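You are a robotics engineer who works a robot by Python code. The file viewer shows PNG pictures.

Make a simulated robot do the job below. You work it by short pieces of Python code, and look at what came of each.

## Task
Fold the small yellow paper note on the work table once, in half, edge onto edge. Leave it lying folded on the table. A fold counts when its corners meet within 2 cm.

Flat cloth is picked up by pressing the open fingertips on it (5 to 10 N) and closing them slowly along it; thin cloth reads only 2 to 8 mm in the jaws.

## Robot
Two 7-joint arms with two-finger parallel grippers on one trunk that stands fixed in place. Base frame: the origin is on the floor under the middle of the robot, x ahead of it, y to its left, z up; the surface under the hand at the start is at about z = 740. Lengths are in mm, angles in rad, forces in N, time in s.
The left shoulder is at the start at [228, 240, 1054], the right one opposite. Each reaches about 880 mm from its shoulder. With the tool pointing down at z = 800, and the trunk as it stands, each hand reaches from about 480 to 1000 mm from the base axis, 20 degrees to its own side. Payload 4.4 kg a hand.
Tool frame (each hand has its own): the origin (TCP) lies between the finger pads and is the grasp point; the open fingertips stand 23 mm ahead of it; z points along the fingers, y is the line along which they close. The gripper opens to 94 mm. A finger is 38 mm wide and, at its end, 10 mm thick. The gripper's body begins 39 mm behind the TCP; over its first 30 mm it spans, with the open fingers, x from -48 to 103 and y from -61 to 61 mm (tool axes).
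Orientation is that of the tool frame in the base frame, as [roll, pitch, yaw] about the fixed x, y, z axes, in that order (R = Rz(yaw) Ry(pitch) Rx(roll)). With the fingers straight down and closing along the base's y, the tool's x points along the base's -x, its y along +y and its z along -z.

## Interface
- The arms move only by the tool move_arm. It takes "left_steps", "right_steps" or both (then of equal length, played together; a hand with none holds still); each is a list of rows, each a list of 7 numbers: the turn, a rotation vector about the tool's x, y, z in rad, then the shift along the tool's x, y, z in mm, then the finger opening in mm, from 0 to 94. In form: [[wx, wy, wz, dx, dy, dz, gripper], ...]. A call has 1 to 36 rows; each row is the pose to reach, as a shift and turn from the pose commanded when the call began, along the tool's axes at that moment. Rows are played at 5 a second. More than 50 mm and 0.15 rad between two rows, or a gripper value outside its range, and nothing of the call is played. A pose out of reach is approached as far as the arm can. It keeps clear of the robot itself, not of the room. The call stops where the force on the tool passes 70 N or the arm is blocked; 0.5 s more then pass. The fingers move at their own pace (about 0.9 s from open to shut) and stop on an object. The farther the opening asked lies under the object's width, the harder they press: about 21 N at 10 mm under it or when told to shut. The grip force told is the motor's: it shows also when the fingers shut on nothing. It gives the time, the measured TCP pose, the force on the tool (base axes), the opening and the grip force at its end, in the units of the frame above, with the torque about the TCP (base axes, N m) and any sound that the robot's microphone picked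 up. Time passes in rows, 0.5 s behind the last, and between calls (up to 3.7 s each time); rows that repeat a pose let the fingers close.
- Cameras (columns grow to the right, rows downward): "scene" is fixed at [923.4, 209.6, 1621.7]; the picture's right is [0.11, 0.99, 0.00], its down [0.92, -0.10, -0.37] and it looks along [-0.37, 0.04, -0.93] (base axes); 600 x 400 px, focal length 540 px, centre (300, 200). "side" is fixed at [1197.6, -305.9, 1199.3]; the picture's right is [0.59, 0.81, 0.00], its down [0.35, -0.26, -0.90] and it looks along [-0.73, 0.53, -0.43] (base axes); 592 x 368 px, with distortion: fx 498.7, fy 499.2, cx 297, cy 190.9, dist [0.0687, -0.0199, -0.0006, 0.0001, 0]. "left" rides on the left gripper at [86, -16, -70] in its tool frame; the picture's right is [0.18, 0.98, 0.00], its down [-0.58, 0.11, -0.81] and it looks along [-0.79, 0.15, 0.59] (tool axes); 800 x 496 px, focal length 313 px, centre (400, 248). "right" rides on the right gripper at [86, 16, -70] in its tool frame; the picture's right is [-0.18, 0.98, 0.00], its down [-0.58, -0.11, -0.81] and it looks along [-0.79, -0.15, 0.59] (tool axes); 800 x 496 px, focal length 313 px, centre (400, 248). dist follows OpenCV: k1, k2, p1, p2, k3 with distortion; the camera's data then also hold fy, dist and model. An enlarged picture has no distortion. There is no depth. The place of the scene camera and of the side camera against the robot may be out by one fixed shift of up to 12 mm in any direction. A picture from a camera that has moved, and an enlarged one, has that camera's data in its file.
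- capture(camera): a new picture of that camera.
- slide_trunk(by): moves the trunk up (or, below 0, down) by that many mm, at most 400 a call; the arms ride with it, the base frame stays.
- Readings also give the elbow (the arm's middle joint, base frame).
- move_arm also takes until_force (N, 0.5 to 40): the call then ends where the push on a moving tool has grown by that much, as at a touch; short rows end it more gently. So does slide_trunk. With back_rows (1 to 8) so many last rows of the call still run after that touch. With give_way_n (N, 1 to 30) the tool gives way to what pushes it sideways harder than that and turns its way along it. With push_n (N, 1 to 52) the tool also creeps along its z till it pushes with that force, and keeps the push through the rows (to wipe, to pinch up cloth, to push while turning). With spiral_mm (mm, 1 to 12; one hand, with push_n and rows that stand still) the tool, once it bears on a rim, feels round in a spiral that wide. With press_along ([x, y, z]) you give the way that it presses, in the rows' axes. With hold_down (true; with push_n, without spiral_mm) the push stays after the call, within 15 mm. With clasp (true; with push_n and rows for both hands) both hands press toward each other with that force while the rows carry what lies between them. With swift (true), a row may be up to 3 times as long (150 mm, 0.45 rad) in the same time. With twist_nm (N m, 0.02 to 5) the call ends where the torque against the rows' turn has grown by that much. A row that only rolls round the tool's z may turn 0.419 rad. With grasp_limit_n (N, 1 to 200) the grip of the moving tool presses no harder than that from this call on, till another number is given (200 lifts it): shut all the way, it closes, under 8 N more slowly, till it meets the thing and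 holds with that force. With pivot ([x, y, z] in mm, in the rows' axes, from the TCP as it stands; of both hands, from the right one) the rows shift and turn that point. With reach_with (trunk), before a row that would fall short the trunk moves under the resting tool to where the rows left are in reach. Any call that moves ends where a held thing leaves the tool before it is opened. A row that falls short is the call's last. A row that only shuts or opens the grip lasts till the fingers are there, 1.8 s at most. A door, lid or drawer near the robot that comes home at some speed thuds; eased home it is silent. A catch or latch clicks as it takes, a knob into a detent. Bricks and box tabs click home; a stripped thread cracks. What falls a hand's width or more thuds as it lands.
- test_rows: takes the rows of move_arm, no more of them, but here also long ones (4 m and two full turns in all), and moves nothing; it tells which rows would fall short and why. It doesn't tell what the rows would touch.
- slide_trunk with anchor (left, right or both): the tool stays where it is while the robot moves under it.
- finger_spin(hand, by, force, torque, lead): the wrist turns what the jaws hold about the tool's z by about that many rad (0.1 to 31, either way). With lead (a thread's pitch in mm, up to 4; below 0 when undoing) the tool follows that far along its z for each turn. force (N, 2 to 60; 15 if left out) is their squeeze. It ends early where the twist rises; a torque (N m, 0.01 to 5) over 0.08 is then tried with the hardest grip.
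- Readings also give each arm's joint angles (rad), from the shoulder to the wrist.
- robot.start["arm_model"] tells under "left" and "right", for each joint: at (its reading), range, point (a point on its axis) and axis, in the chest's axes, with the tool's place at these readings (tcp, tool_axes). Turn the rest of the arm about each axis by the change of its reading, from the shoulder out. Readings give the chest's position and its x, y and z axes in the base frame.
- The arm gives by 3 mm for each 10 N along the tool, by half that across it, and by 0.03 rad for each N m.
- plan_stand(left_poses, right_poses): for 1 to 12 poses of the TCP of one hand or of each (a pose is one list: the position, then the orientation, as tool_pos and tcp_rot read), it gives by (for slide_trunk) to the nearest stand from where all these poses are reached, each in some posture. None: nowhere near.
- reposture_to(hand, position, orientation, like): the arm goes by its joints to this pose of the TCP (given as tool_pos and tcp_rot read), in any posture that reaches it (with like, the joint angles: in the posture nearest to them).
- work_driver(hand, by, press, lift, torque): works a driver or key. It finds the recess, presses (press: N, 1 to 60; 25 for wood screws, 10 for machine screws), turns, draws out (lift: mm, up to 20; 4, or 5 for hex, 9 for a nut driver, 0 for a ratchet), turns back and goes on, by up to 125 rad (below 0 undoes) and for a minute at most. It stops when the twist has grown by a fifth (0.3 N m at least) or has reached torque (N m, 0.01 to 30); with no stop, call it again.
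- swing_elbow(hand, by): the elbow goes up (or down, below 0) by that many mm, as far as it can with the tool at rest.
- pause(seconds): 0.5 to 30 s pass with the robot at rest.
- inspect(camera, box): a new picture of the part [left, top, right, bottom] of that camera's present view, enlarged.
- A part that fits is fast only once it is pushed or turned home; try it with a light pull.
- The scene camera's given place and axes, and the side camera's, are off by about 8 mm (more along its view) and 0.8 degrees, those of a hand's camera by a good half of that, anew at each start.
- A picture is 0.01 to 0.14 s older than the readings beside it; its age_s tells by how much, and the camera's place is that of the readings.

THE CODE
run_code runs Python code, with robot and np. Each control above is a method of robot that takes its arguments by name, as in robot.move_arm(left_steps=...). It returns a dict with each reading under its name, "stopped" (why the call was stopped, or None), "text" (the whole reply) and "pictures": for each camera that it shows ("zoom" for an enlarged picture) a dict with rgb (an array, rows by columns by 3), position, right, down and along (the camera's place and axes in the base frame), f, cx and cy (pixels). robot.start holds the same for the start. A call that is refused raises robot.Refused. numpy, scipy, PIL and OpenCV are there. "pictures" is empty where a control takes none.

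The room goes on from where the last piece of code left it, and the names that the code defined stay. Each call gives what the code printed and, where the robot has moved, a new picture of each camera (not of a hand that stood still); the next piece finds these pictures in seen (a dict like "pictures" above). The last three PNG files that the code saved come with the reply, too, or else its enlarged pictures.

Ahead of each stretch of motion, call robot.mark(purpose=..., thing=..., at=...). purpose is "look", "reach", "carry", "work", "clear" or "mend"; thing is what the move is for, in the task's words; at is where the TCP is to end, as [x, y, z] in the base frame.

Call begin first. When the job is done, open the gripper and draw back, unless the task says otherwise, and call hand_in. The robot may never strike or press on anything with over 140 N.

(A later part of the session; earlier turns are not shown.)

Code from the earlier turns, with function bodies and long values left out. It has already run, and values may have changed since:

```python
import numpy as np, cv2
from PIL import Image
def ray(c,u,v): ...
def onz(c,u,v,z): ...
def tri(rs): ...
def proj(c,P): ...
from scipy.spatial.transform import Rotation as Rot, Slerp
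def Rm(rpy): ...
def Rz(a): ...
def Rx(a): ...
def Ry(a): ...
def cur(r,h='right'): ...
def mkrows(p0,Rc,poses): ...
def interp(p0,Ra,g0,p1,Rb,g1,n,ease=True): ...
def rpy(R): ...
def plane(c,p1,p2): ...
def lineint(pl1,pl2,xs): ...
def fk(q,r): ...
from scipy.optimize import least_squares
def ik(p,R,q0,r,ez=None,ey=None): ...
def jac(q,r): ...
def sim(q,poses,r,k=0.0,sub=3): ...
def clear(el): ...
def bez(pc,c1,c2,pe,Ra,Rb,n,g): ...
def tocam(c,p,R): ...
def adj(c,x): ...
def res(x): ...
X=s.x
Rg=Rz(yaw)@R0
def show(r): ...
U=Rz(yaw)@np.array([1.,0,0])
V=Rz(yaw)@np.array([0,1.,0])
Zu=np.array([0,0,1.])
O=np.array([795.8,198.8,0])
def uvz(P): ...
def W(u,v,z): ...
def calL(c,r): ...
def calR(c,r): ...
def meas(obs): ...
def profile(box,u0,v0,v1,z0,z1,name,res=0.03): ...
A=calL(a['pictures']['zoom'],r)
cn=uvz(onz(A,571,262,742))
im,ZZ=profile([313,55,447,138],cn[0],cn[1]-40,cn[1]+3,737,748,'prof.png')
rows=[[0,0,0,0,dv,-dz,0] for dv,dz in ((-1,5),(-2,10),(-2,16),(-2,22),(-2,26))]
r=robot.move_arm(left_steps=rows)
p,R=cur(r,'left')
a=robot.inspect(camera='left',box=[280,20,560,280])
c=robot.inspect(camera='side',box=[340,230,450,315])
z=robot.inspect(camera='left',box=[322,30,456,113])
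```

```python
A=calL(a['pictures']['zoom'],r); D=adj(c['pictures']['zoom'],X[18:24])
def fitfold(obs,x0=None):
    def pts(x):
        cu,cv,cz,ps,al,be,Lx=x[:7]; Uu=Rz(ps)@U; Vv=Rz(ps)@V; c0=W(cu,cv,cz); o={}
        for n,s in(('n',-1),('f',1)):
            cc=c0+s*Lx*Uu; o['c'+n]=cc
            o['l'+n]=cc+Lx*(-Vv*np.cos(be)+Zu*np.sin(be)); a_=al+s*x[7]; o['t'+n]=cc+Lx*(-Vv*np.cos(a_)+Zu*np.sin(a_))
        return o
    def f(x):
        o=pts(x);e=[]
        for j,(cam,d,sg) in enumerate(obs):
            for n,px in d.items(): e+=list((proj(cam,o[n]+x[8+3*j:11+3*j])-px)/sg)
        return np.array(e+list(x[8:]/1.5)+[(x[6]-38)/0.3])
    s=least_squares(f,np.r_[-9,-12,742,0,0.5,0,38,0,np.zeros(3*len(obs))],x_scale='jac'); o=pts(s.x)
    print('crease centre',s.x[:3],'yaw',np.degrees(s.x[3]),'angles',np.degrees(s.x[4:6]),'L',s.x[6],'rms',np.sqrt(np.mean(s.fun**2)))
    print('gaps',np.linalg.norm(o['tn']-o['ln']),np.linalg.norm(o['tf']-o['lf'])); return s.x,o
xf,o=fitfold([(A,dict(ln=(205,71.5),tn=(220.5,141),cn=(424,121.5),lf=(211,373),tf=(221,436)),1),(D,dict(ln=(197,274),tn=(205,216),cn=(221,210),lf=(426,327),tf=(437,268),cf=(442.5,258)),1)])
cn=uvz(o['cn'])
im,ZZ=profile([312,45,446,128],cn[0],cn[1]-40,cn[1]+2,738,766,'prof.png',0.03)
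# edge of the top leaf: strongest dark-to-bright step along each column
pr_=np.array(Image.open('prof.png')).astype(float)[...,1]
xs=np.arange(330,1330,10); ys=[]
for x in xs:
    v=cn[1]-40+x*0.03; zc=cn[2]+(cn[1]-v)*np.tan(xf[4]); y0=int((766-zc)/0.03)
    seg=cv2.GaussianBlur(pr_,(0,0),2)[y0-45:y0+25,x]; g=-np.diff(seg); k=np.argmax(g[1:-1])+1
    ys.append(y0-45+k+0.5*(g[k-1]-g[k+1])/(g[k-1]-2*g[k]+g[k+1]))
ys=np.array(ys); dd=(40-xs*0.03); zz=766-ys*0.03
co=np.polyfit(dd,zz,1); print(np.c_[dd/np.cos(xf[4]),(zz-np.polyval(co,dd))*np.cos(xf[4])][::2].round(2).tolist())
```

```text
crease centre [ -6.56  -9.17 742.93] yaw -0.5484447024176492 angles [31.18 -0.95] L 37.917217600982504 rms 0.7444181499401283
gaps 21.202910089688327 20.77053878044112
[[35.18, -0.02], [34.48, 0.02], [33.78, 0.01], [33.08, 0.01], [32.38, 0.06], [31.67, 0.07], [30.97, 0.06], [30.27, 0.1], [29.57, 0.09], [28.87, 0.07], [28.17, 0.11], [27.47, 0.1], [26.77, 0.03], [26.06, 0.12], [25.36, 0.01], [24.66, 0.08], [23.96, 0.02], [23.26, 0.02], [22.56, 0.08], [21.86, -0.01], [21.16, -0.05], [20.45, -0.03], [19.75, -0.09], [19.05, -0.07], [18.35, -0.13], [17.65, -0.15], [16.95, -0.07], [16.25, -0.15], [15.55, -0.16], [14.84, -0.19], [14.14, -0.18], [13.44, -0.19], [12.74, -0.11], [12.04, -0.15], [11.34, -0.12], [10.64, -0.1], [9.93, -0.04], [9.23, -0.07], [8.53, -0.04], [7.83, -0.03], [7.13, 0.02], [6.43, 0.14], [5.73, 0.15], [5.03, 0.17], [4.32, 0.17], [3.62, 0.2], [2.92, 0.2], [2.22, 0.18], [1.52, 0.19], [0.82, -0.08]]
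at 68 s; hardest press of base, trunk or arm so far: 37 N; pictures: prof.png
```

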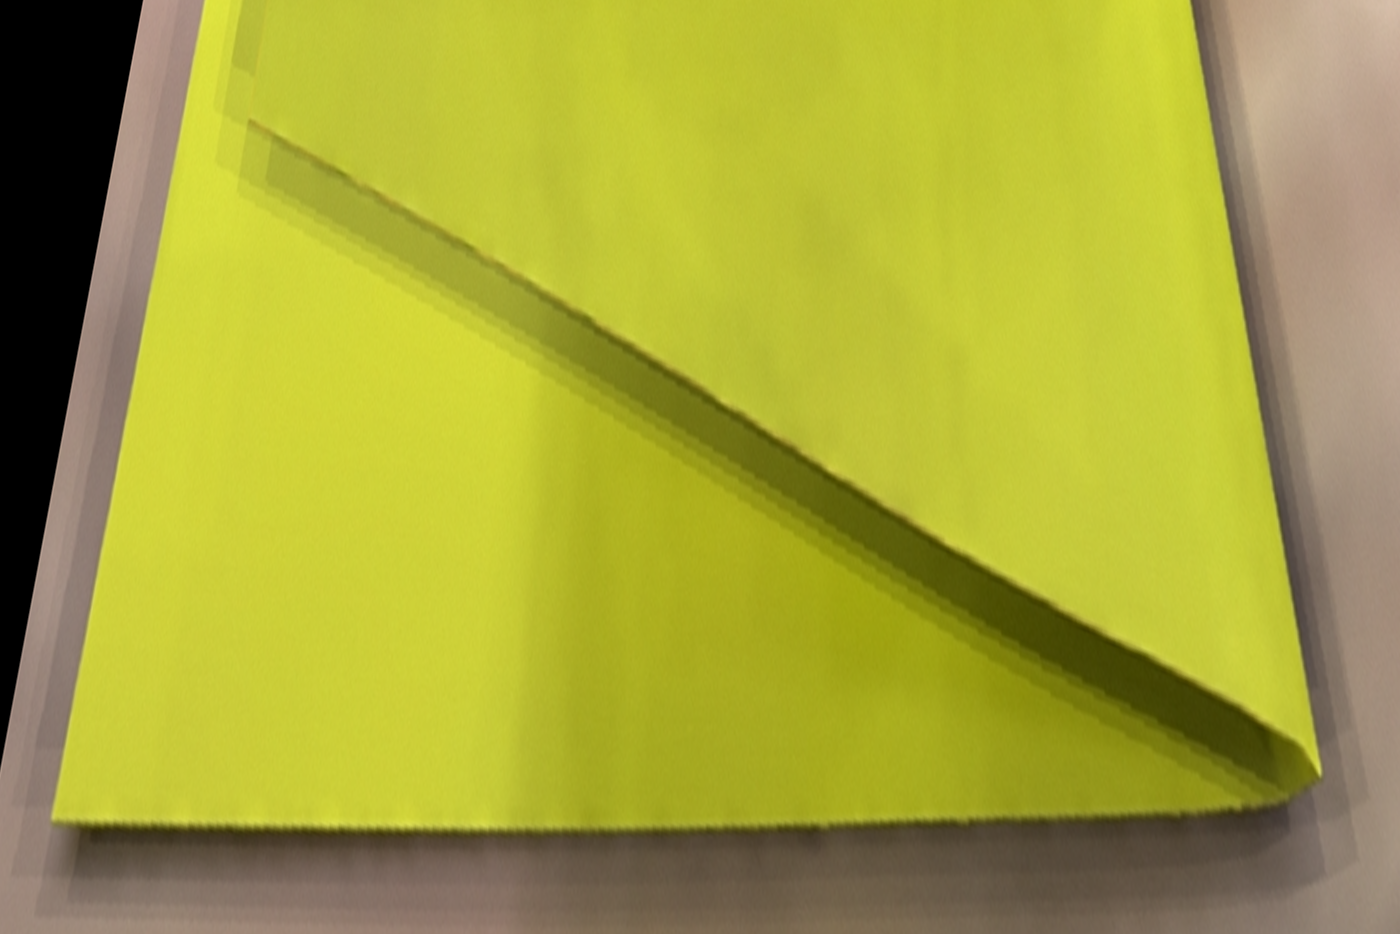

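```python
p,R=cur(r,'left')
for box,pts_ in (([200,30,620,300],[(209,82),(665,166),(226,385),(511,416),(256,101),(611,181)]),([250,60,580,330],[(383,83),(483,93)]),([320,80,520,320],[(426,50)])):
    z=robot.inspect(camera='left',box=box)['pictures']['zoom']; Ct=adj(tocam(z,p,R),X[:6])
    for zz in (21.5,22.5): print(box,zz,[onz(Ct,*q,zz)[:2].round(1).tolist() for q in pts_])
At_=adj(tocam(a['pictures']['zoom'],p,R),X[:6])
print('note now in tool frame',{k:(R.T@(v-p)).round(1).tolist() for k,v in o.items()})
print('fit offsets',xf[8:], {k:uvz(v).round(1).tolist() for k,v in o.items()})
```

```text
[200, 30, 620, 300] 21.5 [[37.9, -38.4], [37.8, 37.9], [-38.8, -38.5], [-38.5, 38.8], [36.3, -31.3], [33.5, 30.2]]
[200, 30, 620, 300] 22.5 [[37.4, -38.6], [37.3, 38.5], [-40.1, -38.7], [-39.8, 39.4], [35.7, -31.4], [32.9, 30.8]]
[250, 60, 580, 330] 21.5 [[34.2, -9.1], [35.5, 7.7]]
[250, 60, 580, 330] 22.5 [[33.7, -9.0], [35.0, 8.0]]
[320, 80, 520, 320] 21.5 [[36.0, -1.2]]
[320, 80, 520, 320] 22.5 [[35.5, -1.0]]
note now in tool frame {'cn': [35.1, 0.4, 36.9], 'ln': [35.4, -37.5, 38.2], 'tn': [35.4, -32.3, 17.7], 'cf': [-40.7, -0.2, 36.8], 'lf': [-40.4, -38.1, 38.1], 'tf': [-40.4, -33.1, 18.0]}
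fit offsets [ 0.35 -0.1  -0.36 -0.35  0.1   0.36] {'cn': [-44.5, -8.8, 742.9], 'ln': [-44.8, -46.7, 742.3], 'tn': [-44.8, -41.1, 762.7], 'cf': [31.4, -9.5, 742.9], 'lf': [31.0, -47.4, 742.3], 'tf': [31.0, -42.1, 762.4]}
at 68 s; hardest press of base, trunk or arm so far: 37 N; pictures: 118_zoom.png, 119_zoom.png, 120_zoom.png
```

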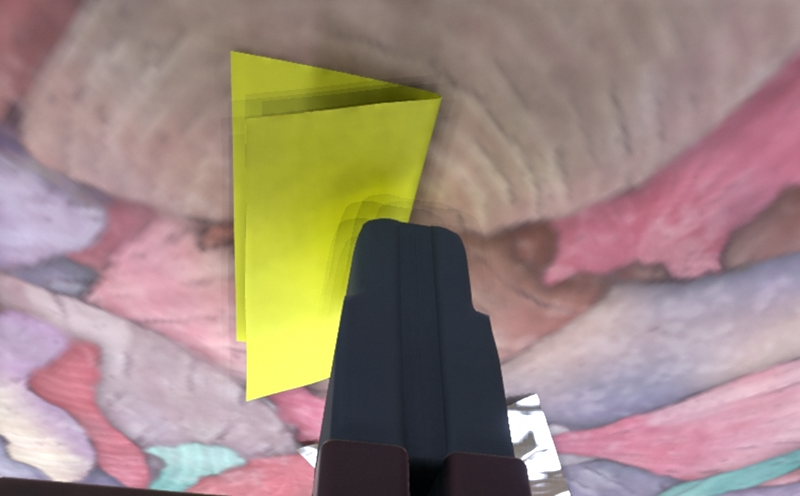

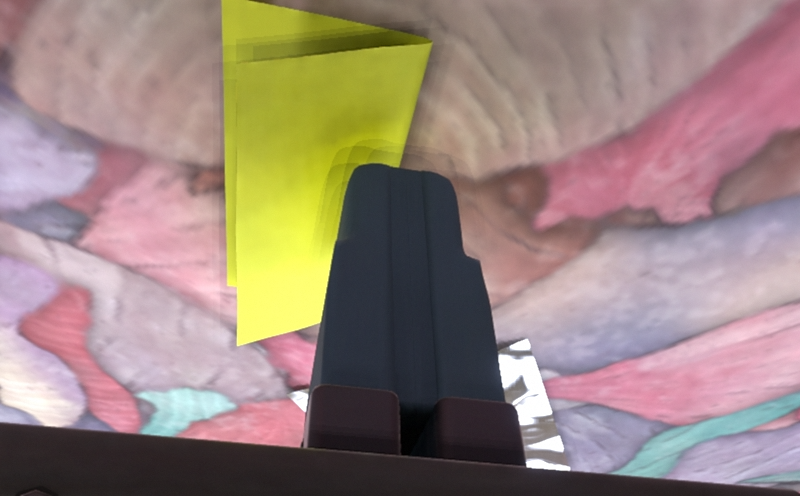

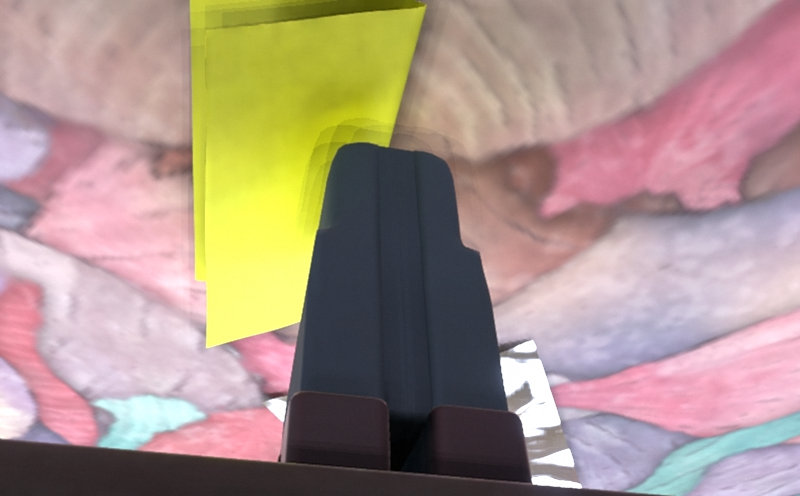

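```python
p,R=cur(r,'left'); cmdR=Rg@Rx(np.radians(1)); cmdp=p-np.array([0,0,0.5]); cu=uvz(cmdp+23*cmdR[:,2]); print(cu)
tu,tv=cu[0]+2.6,cu[1]-6.3; t2=np.radians(1.7)
poses=[]
for f,z,g in ((0.1,761,0),(0.35,765,14),(0.7,767,28),(1,767,42),(1,765.5,42),(1,762,42),(1,758,42),(1,754,42),(1,750,42),(1,746.5,42),(1,744,42),(1,742.3,42)):
    R=Rg@Rx(np.radians(1)+(t2-np.radians(1))*f); T=W(cu[0]+(tu-cu[0])*f,cu[1]+(tv-cu[1])*f,z); poses.append((T-23*R[:,2],R,g))
robot.mark(purpose='work',thing='top leaf of the yellow paper note',at=poses[-1][0].tolist())
r=robot.move_arm(left_steps=mkrows(cmdp,cmdR,poses)); cmdp,cmdR=poses[-1][0].copy(),poses[-1][1].copy()
def st(r):
    p,R=cur(r,'left'); M=np.array([U,V,Zu]); print('tip',uvz(p+23*R[:,2]),'tilt',np.degrees(Rot.from_matrix(Rg.T@R).as_rotvec()),'F',M@np.array(r.get('left_mean force',r['left_force'])),'T',M@np.array(r['left_ft_torque']),'gap',r['left_finger_gap'],r['left_gripper_force'],r['stopped'])
st(r)
a=robot.inspect(camera='left',box=[320,50,560,260]); c=robot.inspect(camera='side',box=[360,250,440,310])
```

```text
[ -9.31  -9.01 756.3 ]
tip [ -7.38 -15.38 742.71] tilt [ 1.64 -0.17  0.01] F [-0.32 -0.86 -0.6 ] T [ 0.01 -0.02  0.02] gap 42.3 0.1 None
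at 72 s; hardest press of base, trunk or arm so far: 37 N; pictures: scene, left, side, 122_zoom.png, 123_zoom.png
```

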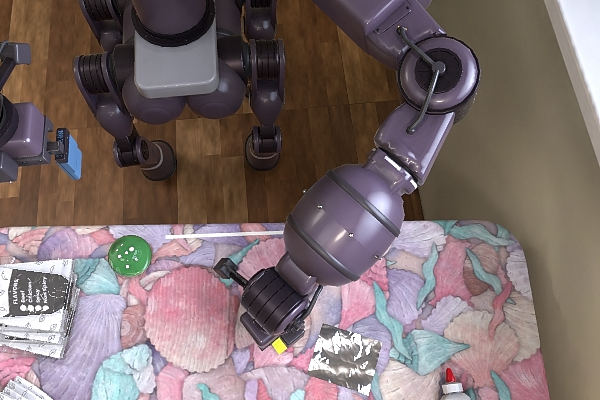

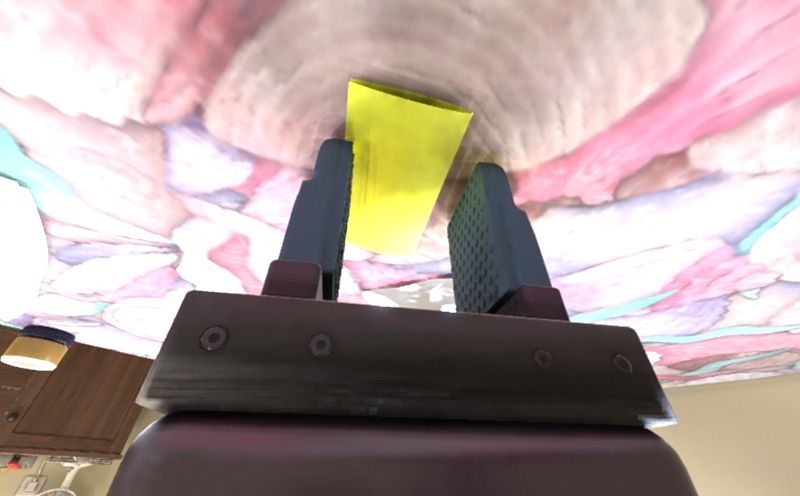

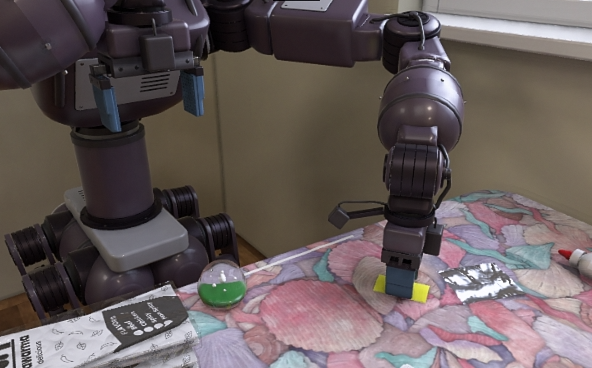

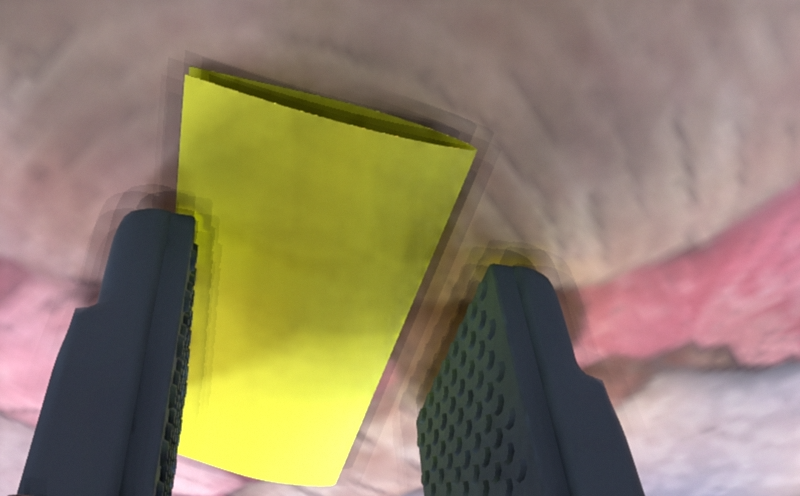

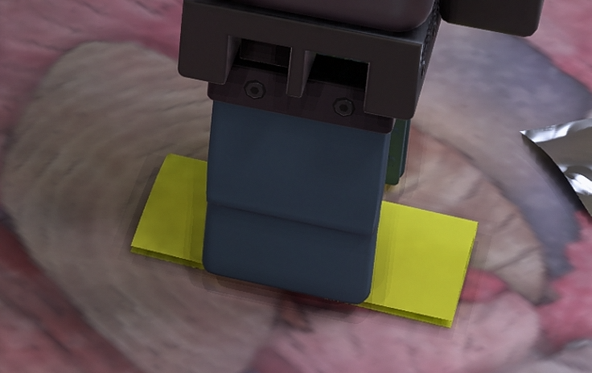

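```python
r=robot.move_arm(left_steps=[[0,0,0,0,0,0,g] for g in (42,42,42,42,37.5,33)],push_n=5); st(r)
def look(name='prof.png',box=[335,55,495,154]):
    p,R=cur(r,'left')
    z=robot.inspect(camera='left',box=box); ZZ=calL(z['pictures']['zoom'],r); im=z['pictures']['zoom']['rgb']
    return ZZ,im
a=robot.inspect(camera='left',box=[320,50,560,260]); c=robot.inspect(camera='side',box=[360,250,440,310])
p,R=cur(r,'left'); tp=uvz(p+23*R[:,2])
im,ZZ=profile([340,55,490,148],tp[0]-37.5,tp[1]-26,tp[1]+24,738,754,'prof.png',0.04)
Image.fromarray(a['pictures']['zoom']['rgb']).save('a.png');Image.fromarray(c['pictures']['zoom']['rgb']).save('c.png')
```

```text
tip [ -6.85 -14.2  740.41] tilt [ 1.41  0.29 -0.05] F [-0.31  1.    4.04] T [ 0.18 -0.03  0.1 ] gap 33.3 2.0 None
at 73 s; hardest press of base, trunk or arm so far: 37 N; pictures: scene, left, side, prof.png, a.png, c.png
```

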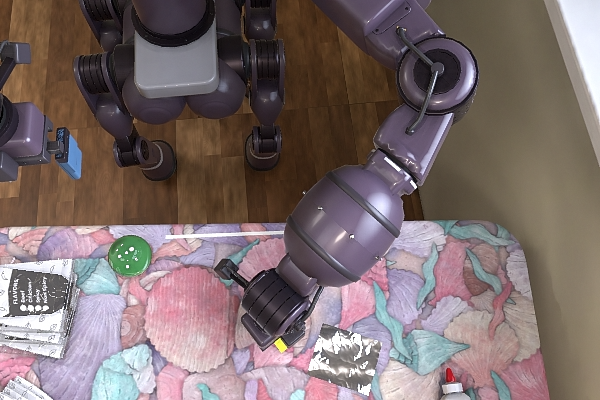

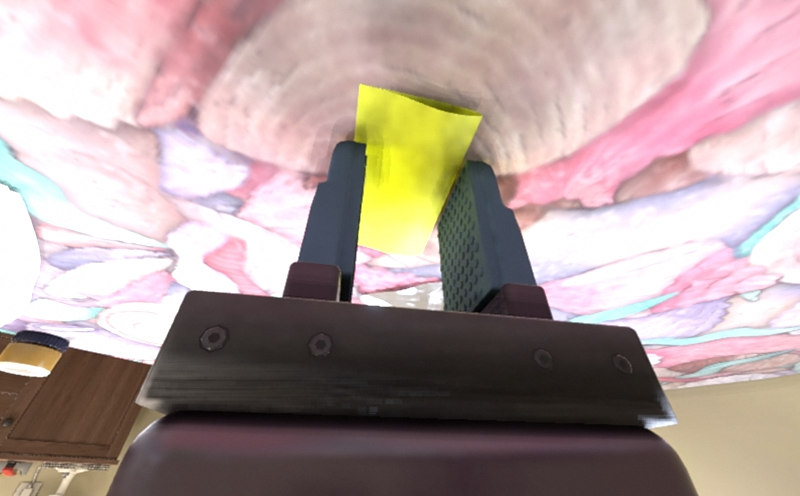

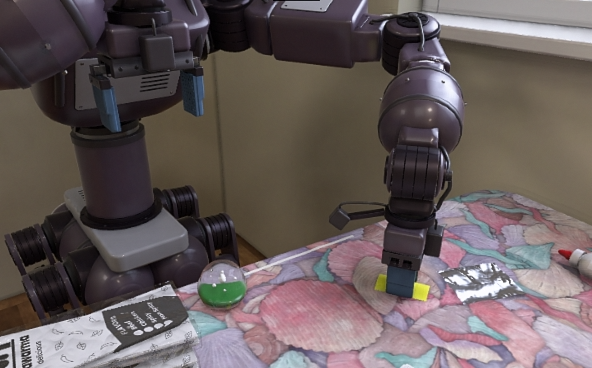

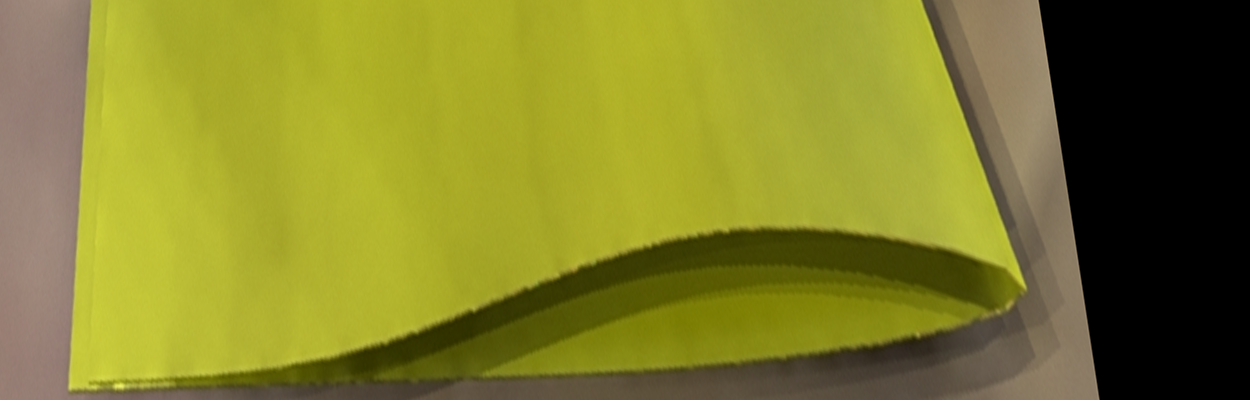

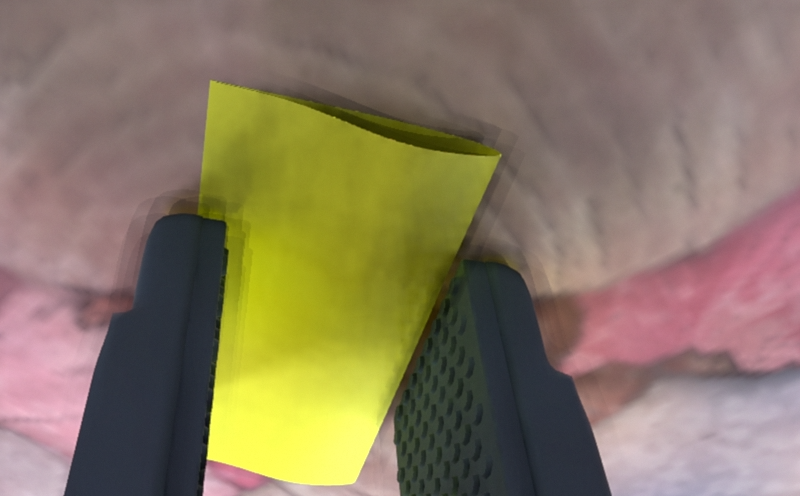

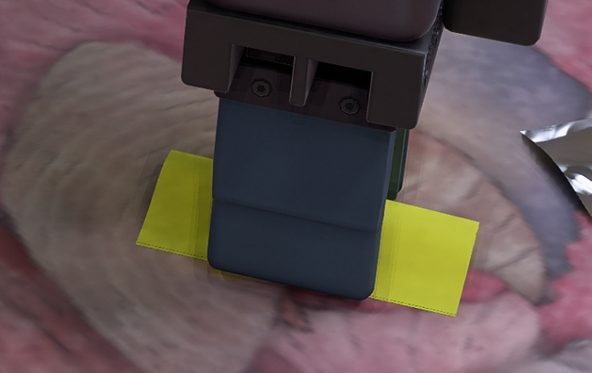

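```python
r=robot.move_arm(left_steps=[[0,0,0,0,0,0,g] for g in (31,31,31)],push_n=5); st(r)
a=robot.inspect(camera='left',box=[320,50,560,260]); c=robot.inspect(camera='side',box=[360,250,440,310])
p,R=cur(r,'left'); tp=uvz(p+23*R[:,2])
im,ZZ=profile([340,55,490,148],tp[0]-37.5,tp[1]-26,tp[1]+24,738,754,'prof.png',0.04)
Image.fromarray(a['pictures']['zoom']['rgb']).save('a.png');Image.fromarray(c['pictures']['zoom']['rgb']).save('c.png')
```

```text
tip [ -6.53 -14.55 740.41] tilt [ 1.47 -0.17 -0.16] F [-0.05  2.86  4.66] T [ 0.12  0.06 -0.05] gap 31.3 1.7 None
at 74 s; hardest press of base, trunk or arm so far: 37 N; pictures: scene, side, prof.png, a.png, c.png
```

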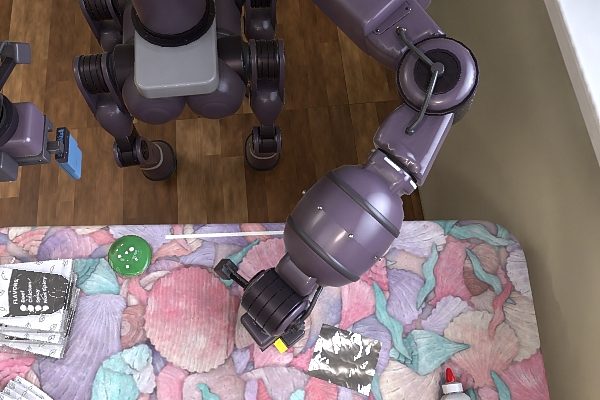

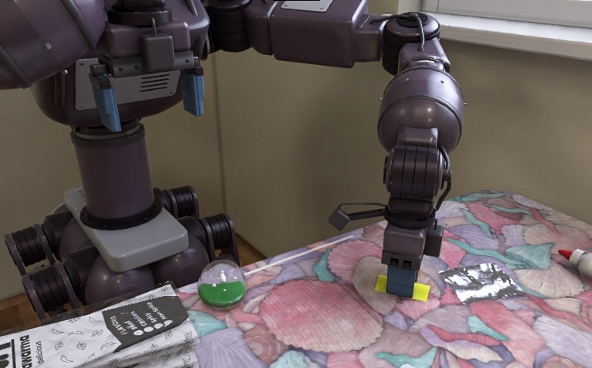

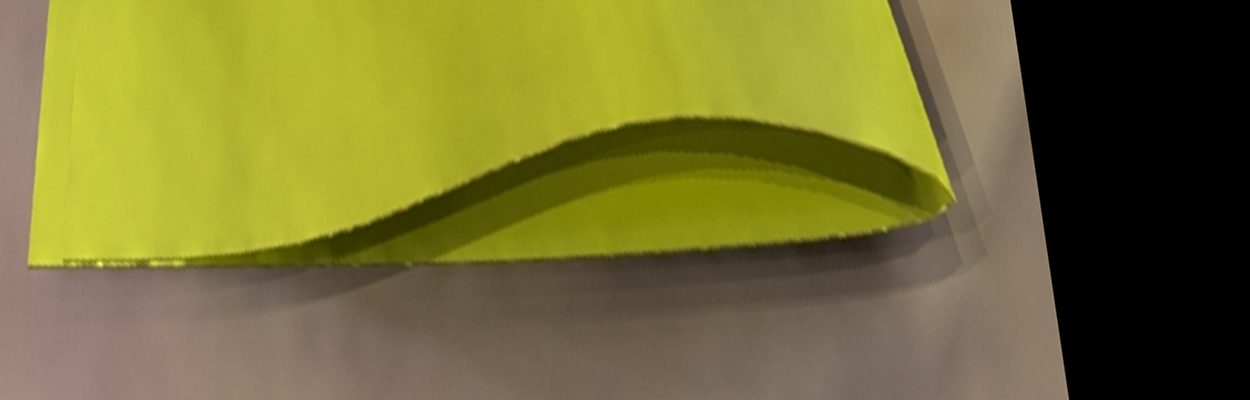

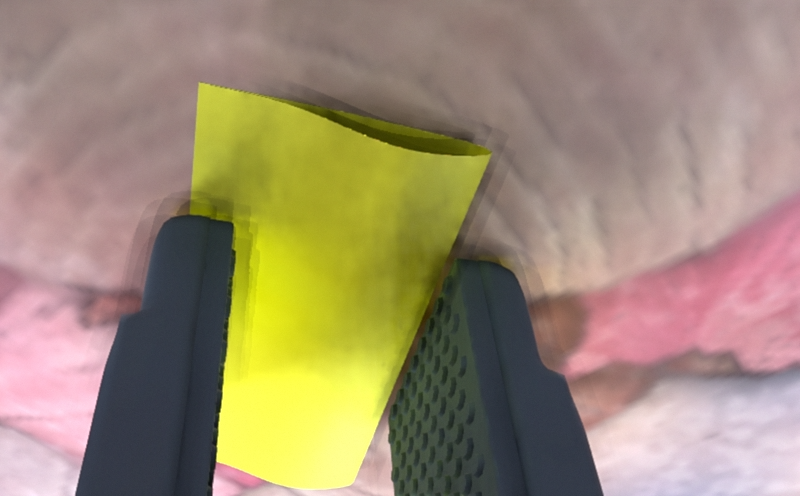

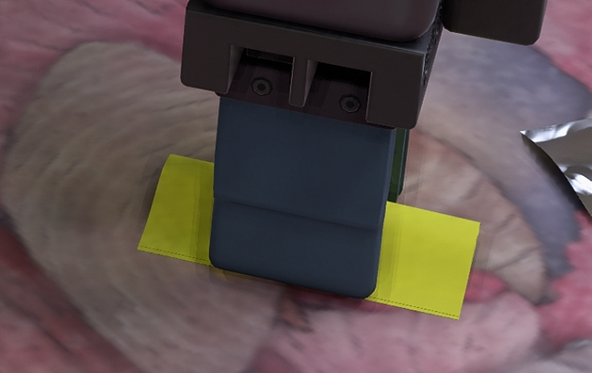

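```python
w=-0.006
r=robot.move_arm(left_steps=[[w,0,0,0,0,0,g] for g in (29.6,29.6,29.6)],push_n=5,pivot=[0,0,23]); st(r)
cmdR=cmdR@Rx(w)
a=robot.inspect(camera='left',box=[320,50,560,260]); c=robot.inspect(camera='side',box=[360,250,440,310])
p,R=cur(r,'left'); tp=uvz(p+23*R[:,2])
im,ZZ=profile([340,55,490,148],tp[0]-37,tp[1]-28,tp[1]+22,738,756,'prof.png',0.04)
Image.fromarray(a['pictures']['zoom']['rgb']).save('a.png');Image.fromarray(c['pictures']['zoom']['rgb']).save('c.png')
```

```text
tip [ -6.49 -14.88 740.41] tilt [ 1.58 -0.12 -0.16] F [0.1  0.01 4.03] T [-0.01  0.03  0.02] gap 29.8 0.3 None
at 75 s; hardest press of base, trunk or arm so far: 37 N; pictures: scene, side, prof.png, a.png, c.png
```

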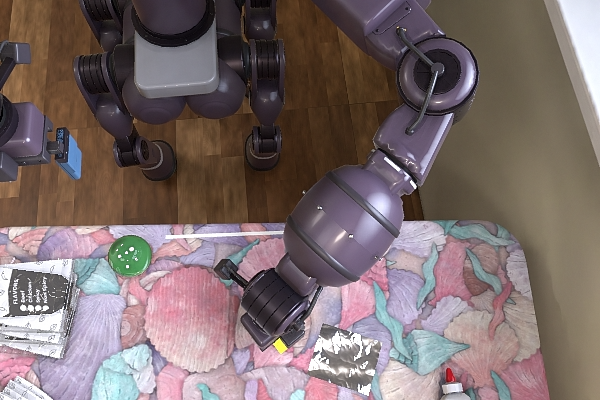

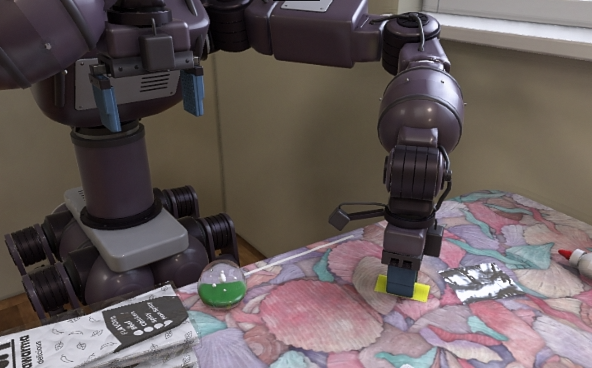

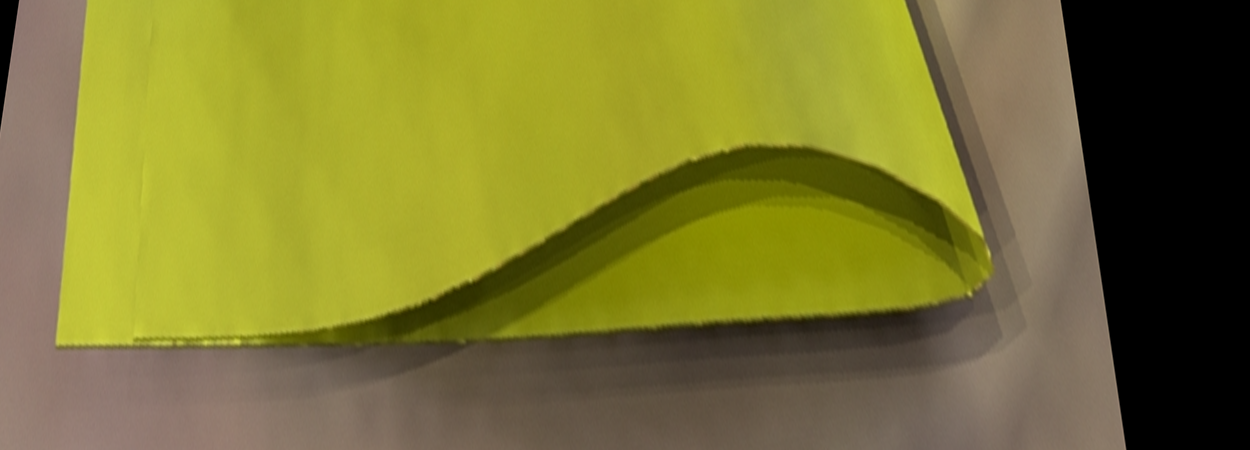

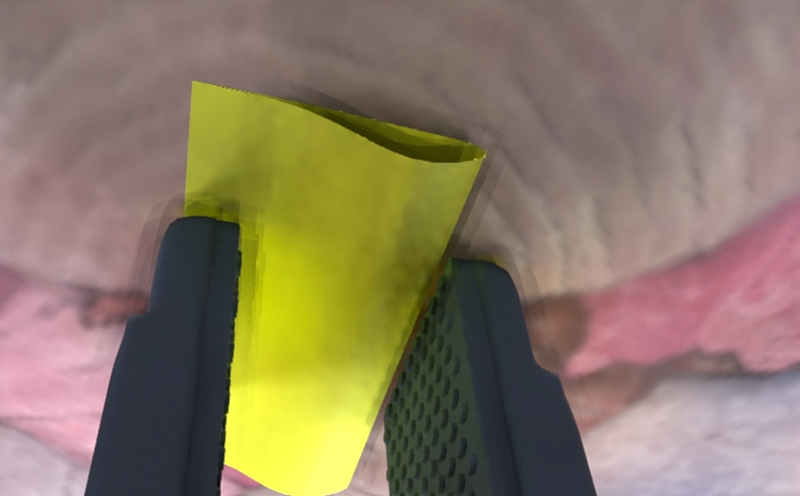

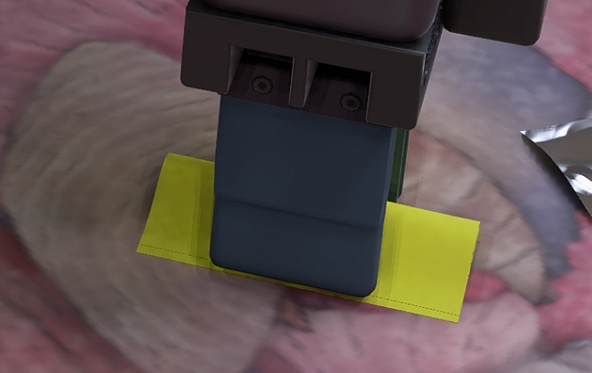

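```python
robot.mark(purpose='clear',thing='yellow paper note',at=W(-6.5,-15,793).tolist())
rows=[[0,0,0,0,0,-dz,g] for dz,g in ((0,35),(2,39),(5,42),(10,46),(17,50),(25,54),(31,54))]
r=robot.move_arm(left_steps=rows); st(r)
a=robot.inspect(camera='left',box=[300,40,540,250]); c=robot.inspect(camera='side',box=[360,250,440,310])
p,R=cur(r,'left'); tp=uvz(p+23*R[:,2])
im,ZZ=profile([325,40,475,133],tp[0]-37.5,tp[1]-30,tp[1]+22,738,766,'prof.png',0.04)
Image.fromarray(a['pictures']['zoom']['rgb']).save('a.png');Image.fromarray(c['pictures']['zoom']['rgb']).save('c.png')
```

```text
tip [ -5.66 -17.04 769.21] tilt [ 1.47 -0.12 -0.16] F [ 0.17 -0.47  0.5 ] T [-0.03 -0.03  0.01] gap 53.8 0.1 None
at 77 s; hardest press of base, trunk or arm so far: 37 N; pictures: scene, left, side, prof.png, a.png, c.png
```

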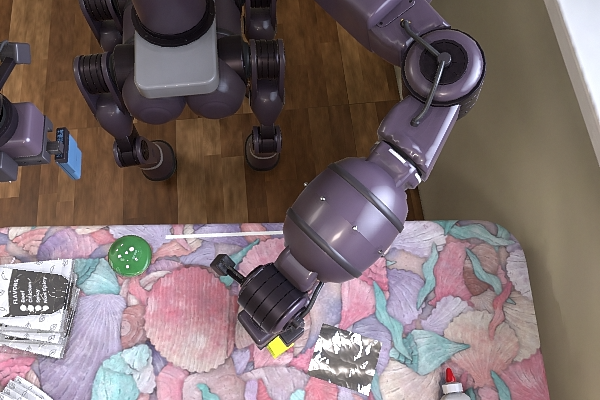

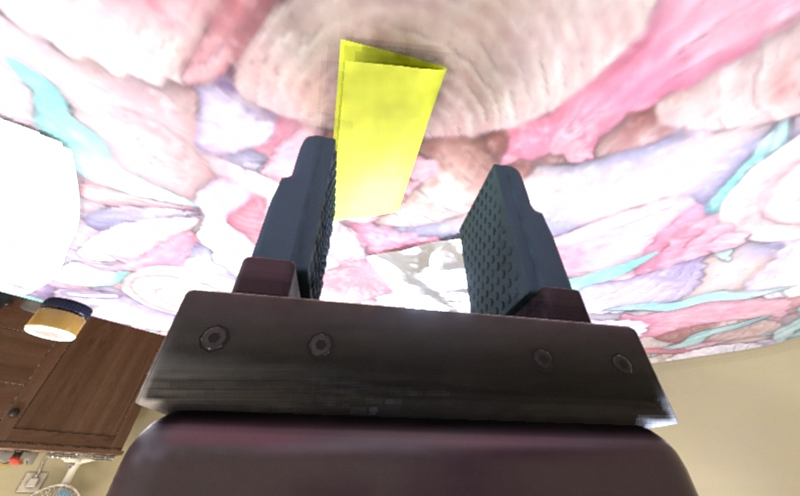

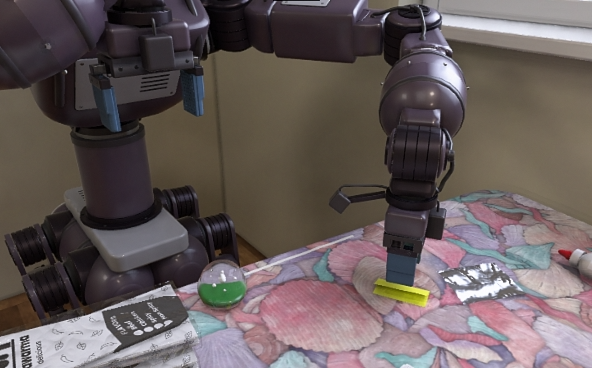

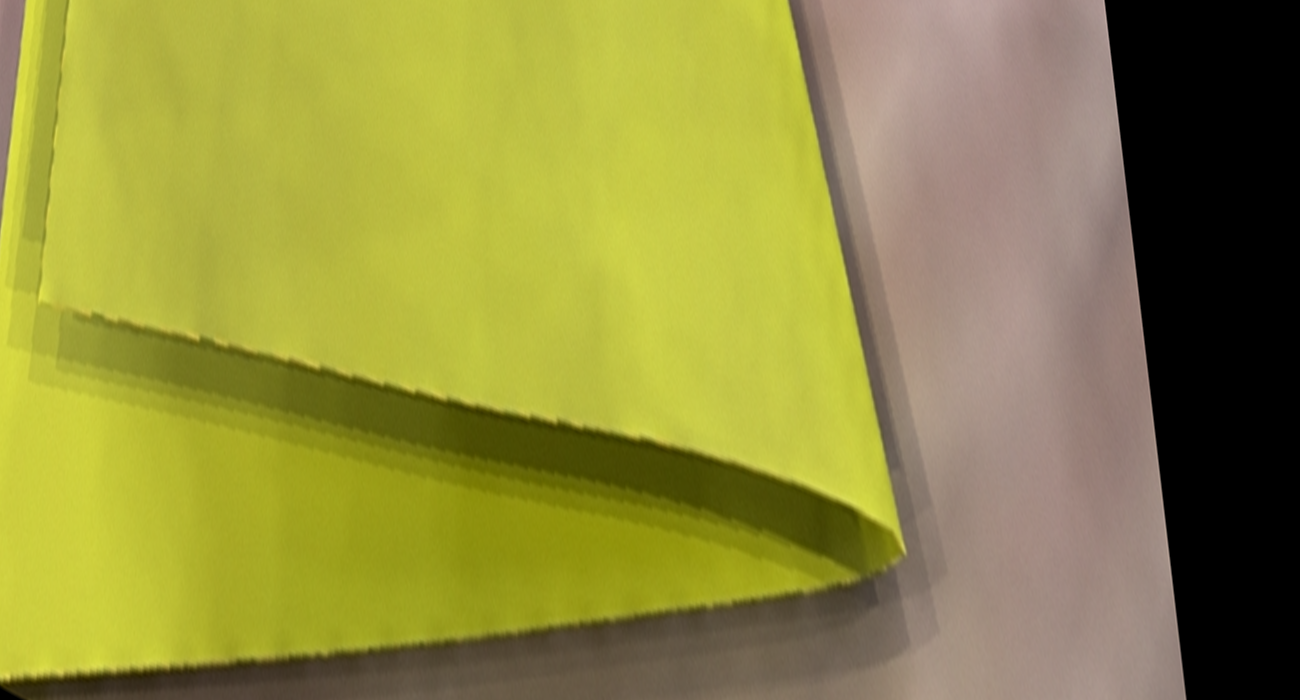

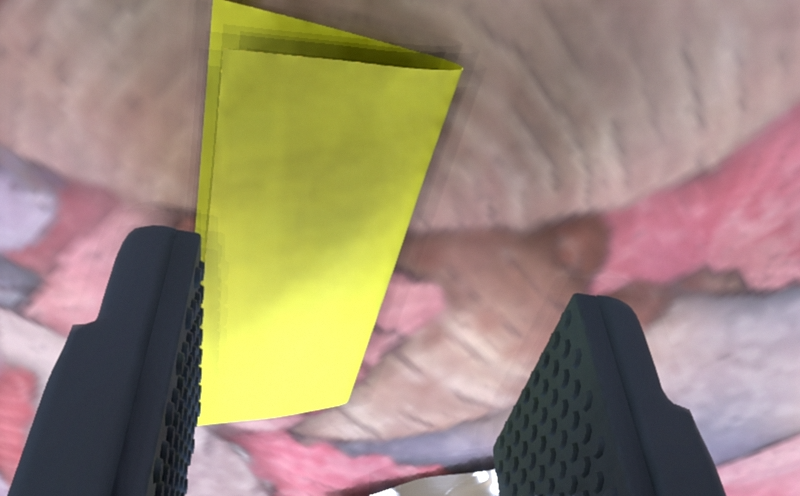

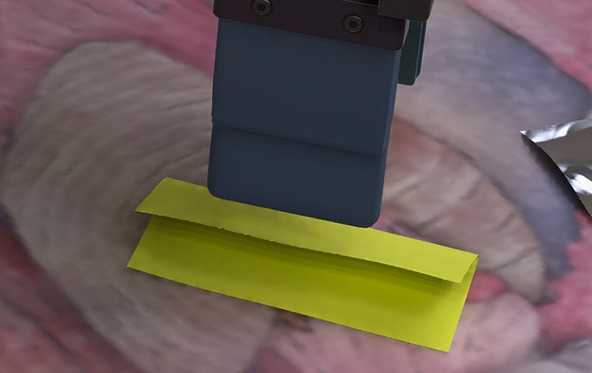

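```python
a=robot.inspect(camera='left',box=[300,25,520,235]); b=robot.inspect(camera='right',box=[600,70,700,165]); c=robot.inspect(camera='side',box=[360,255,440,315])
A=calL(a['pictures']['zoom'],r); D=adj(c['pictures']['zoom'],X[18:24]); B=calR(b['pictures']['zoom'],r)
```

```text
at 77 s; hardest press of base, trunk or arm so far: 37 N; pictures: 145_zoom.png, 146_zoom.png, 147_zoom.png
```

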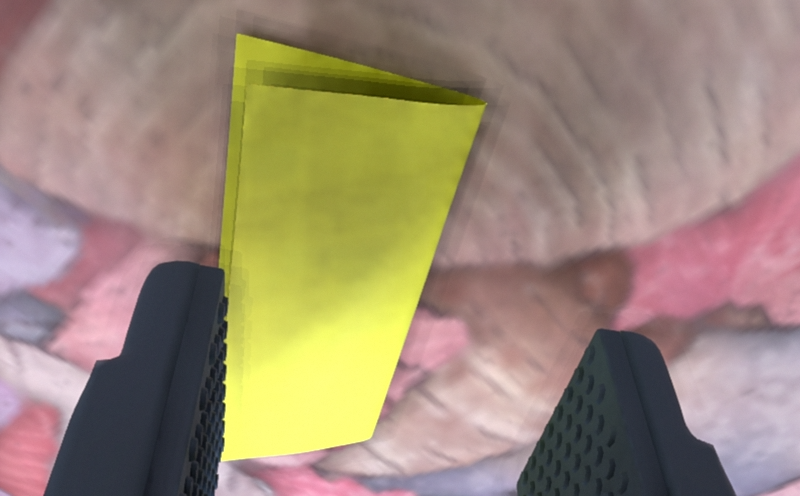

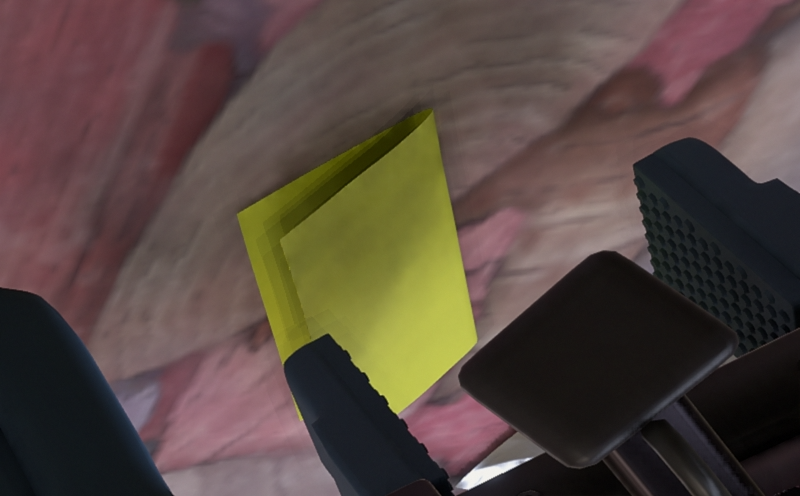

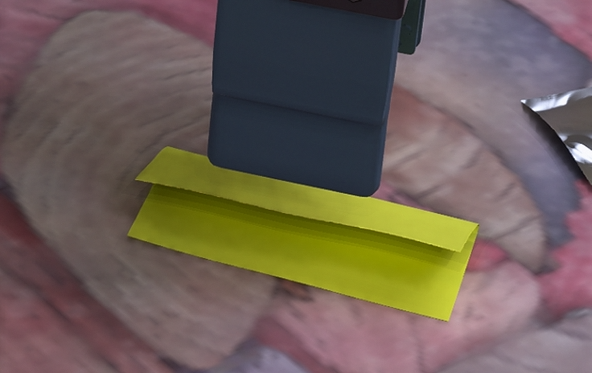

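```python
ln,e1=tri([ray(A,236,33),ray(B,237,214),ray(D,127,236)]); tn,e2=tri([ray(A,246,84),ray(B,281,239),ray(D,134,180)])
cn,e3=tri([ray(A,487,102),ray(B,434,109)]); cf,e4=tri([ray(A,371,438),ray(B,477,342),ray(D,479,224)])
print(uvz(ln),uvz(tn),uvz(cn),uvz(cf),np.round(e1+e2+e3+e4,1),'near gap',np.linalg.norm(tn-ln))
lf=onz(D,448,321,onz(D,127,236,ln[2])[2]); o_,d_=ray(D,460,251)
ts=np.arange(600,900,0.05); Pp=o_+ts[:,None]*d_; tf=Pp[np.argmin(abs(np.linalg.norm(Pp-tn,axis=1)-75.8)+1e3*(abs((Pp-O)@V+45)>12))]
print(uvz(lf),uvz(tf))
vt=uvz(tn)[1]-uvz(ln)[1]+uvz(lf)[1]+0.8; tf=Pp[np.argmin(abs((Pp-O)@V-vt))]; print(uvz(tf),'far gap',np.linalg.norm(tf-lf))
```

```text
[-44.51 -48.53 743.85] [-44.31 -45.09 757.81] [-44.27 -11.41 746.39] [ 33.04 -15.15 743.88] [0.6 0.3 0.4 0.5 0.3 0.2 0.1 0.1 0.5 0.4 0.1] near gap 14.378620037202683
[ 31.   -53.78 743.85] [ 30.69 -36.57 750.95]
[ 31.33 -49.53 760.48] far gap 17.173075806545587
at 77 s; hardest press of base, trunk or arm so far: 37 N; pictures: none, as the robot has not moved
```

```python
p,R=cur(r,'left'); cmdp=p.copy(); pe=np.array([725,150,900.])
poses=bez(cmdp,cmdp+np.array([0,0,55]),pe+np.array([25,12,-20]),pe,cmdR,Rg,8,94)
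poses=[(pp,RR,min(94,54+10*(i+1))) for i,(pp,RR,_) in enumerate(poses)]
q=np.array(r['left_joint angles'])
print([fk(ik(pe,Rg,q,r,ez=ez)[0],r)[0][3].round() for ez in (1000,1050,1100)])
rows=mkrows(cmdp,cmdR,poses); t=robot.test_rows(left_steps=rows); print(t['text'])
if 'every row' in t['text']:
    robot.mark(purpose='clear',thing='folded yellow paper note',at=pe.tolist())
    r=robot.move_arm(left_steps=rows); show(r)
    c0=robot.inspect(camera='side',box=[360,260,440,315])['pictures']['zoom']['rgb']
    r=robot.pause(seconds=3)
    a=robot.inspect(camera='scene',box=[240,295,330,365]); b=robot.inspect(camera='right',box=[595,75,695,170]); c=robot.inspect(camera='side',box=[360,260,440,315])
    def ym(im): im=im.astype(int); return (im[...,1]-im[...,2]>45)&(abs(im[...,0]-im[...,1])<35)
    print('changed yellow px',(ym(c0)^ym(c['pictures']['zoom']['rgb'])).sum(),ym(c0).sum())
```

```text
[array([ 545.,  440., 1000.]), array([ 547.,  447., 1050.]), array([ 546.,  445., 1100.])]
every row is in reach
t: 78.9
left_tool_pos: [723.0, 151.7, 900.8]
left_tcp_rot: [-3.14, 0.003, -2.56]
left_force: [-0.7, -0.2, -1.4]
left_ft_torque: [-0.01, 0.02, 0.0]
left_finger_gap: 93.7
left_gripper_force: 0.1
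left_joint angles: [2.138, 1.171, -1.45, 1.815, 1.656, -1.433, 1.7]
left_elbow: [543.5, 448.8, 1107.1]
left joints allow a turn about the tool's z of: [4.712, -1.222]
hardest press of base, trunk or arm so far: 37 N
stops so far: 1
changed yellow px 12 40020
at 82 s; hardest press of base, trunk or arm so far: 37 N; pictures: scene, left, side, 152_zoom.png, 153_zoom.png, 154_zoom.png
```

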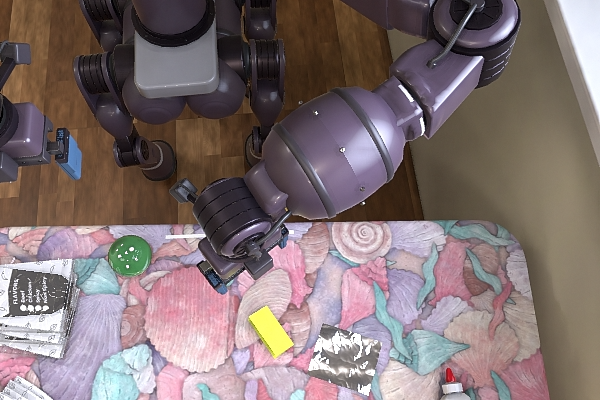

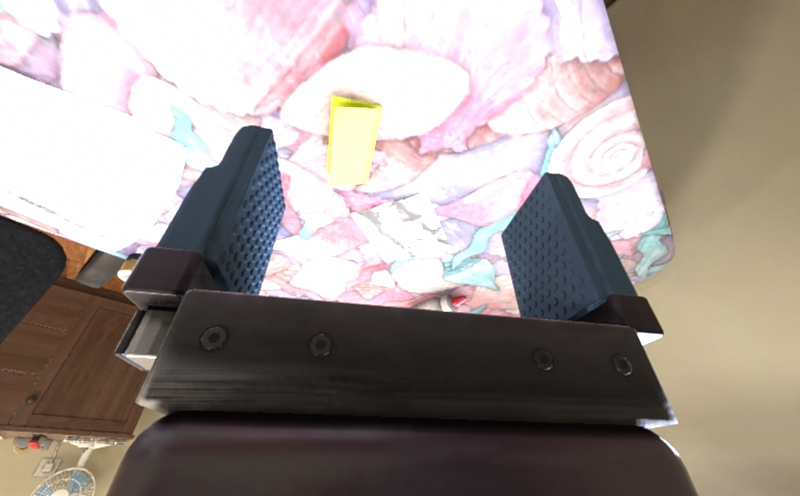

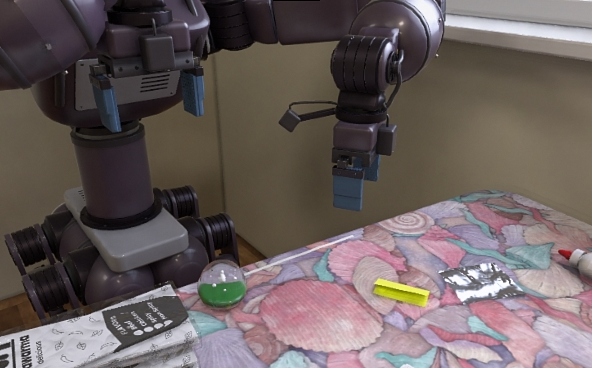

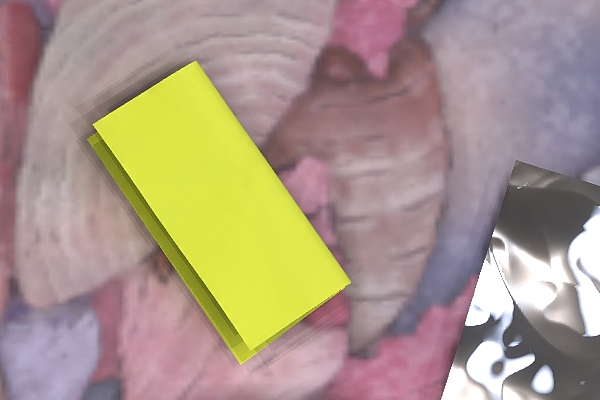

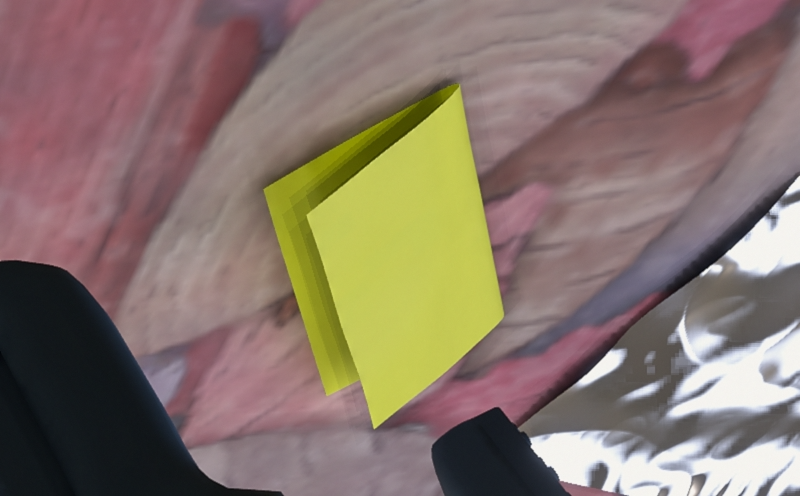

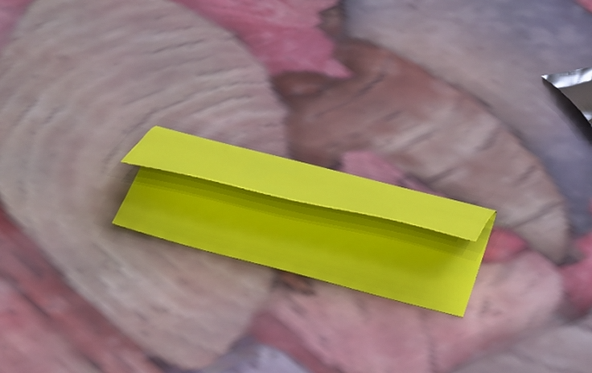

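```python
S_=adj(a['pictures']['zoom'],X[12:18]); B=calR(b['pictures']['zoom'],r); D=adj(c['pictures']['zoom'],X[18:24])
o=meas(dict(ln=[(S_,(86,139)),(B,(263,190)),(D,(112,223))],tn=[(S_,(93,124)),(B,(307,214)),(D,(120,161))],
 lf=[(S_,(241,364)),(B,(327,396)),(D,(464,317))],tf=[(S_,(249,349)),(B,(374,430)),(D,(476,241))]))
print('edge lengths',np.linalg.norm(o['ln']-o['lf']),np.linalg.norm(o['tn']-o['tf']))
```

```text
ln [-44.26 -48.65 744.21] [0.2 0.2 0.2]
tn [-44.03 -44.9  757.96] [0.1 0.2 0.1]
lf [ 31.21 -52.6  742.86] [0.2 0.1 0.2]
tf [ 31.28 -48.74 759.82] [0.3 0.1 0.3]
gaps near/far 14.257094044895789 17.398780495865466
edge lengths 75.59196143236836 75.42959953662299
at 82 s; hardest press of base, trunk or arm so far: 37 N; pictures: none, as the robot has not moved
```

Request:
hand_in()

```text
Handed in.
```

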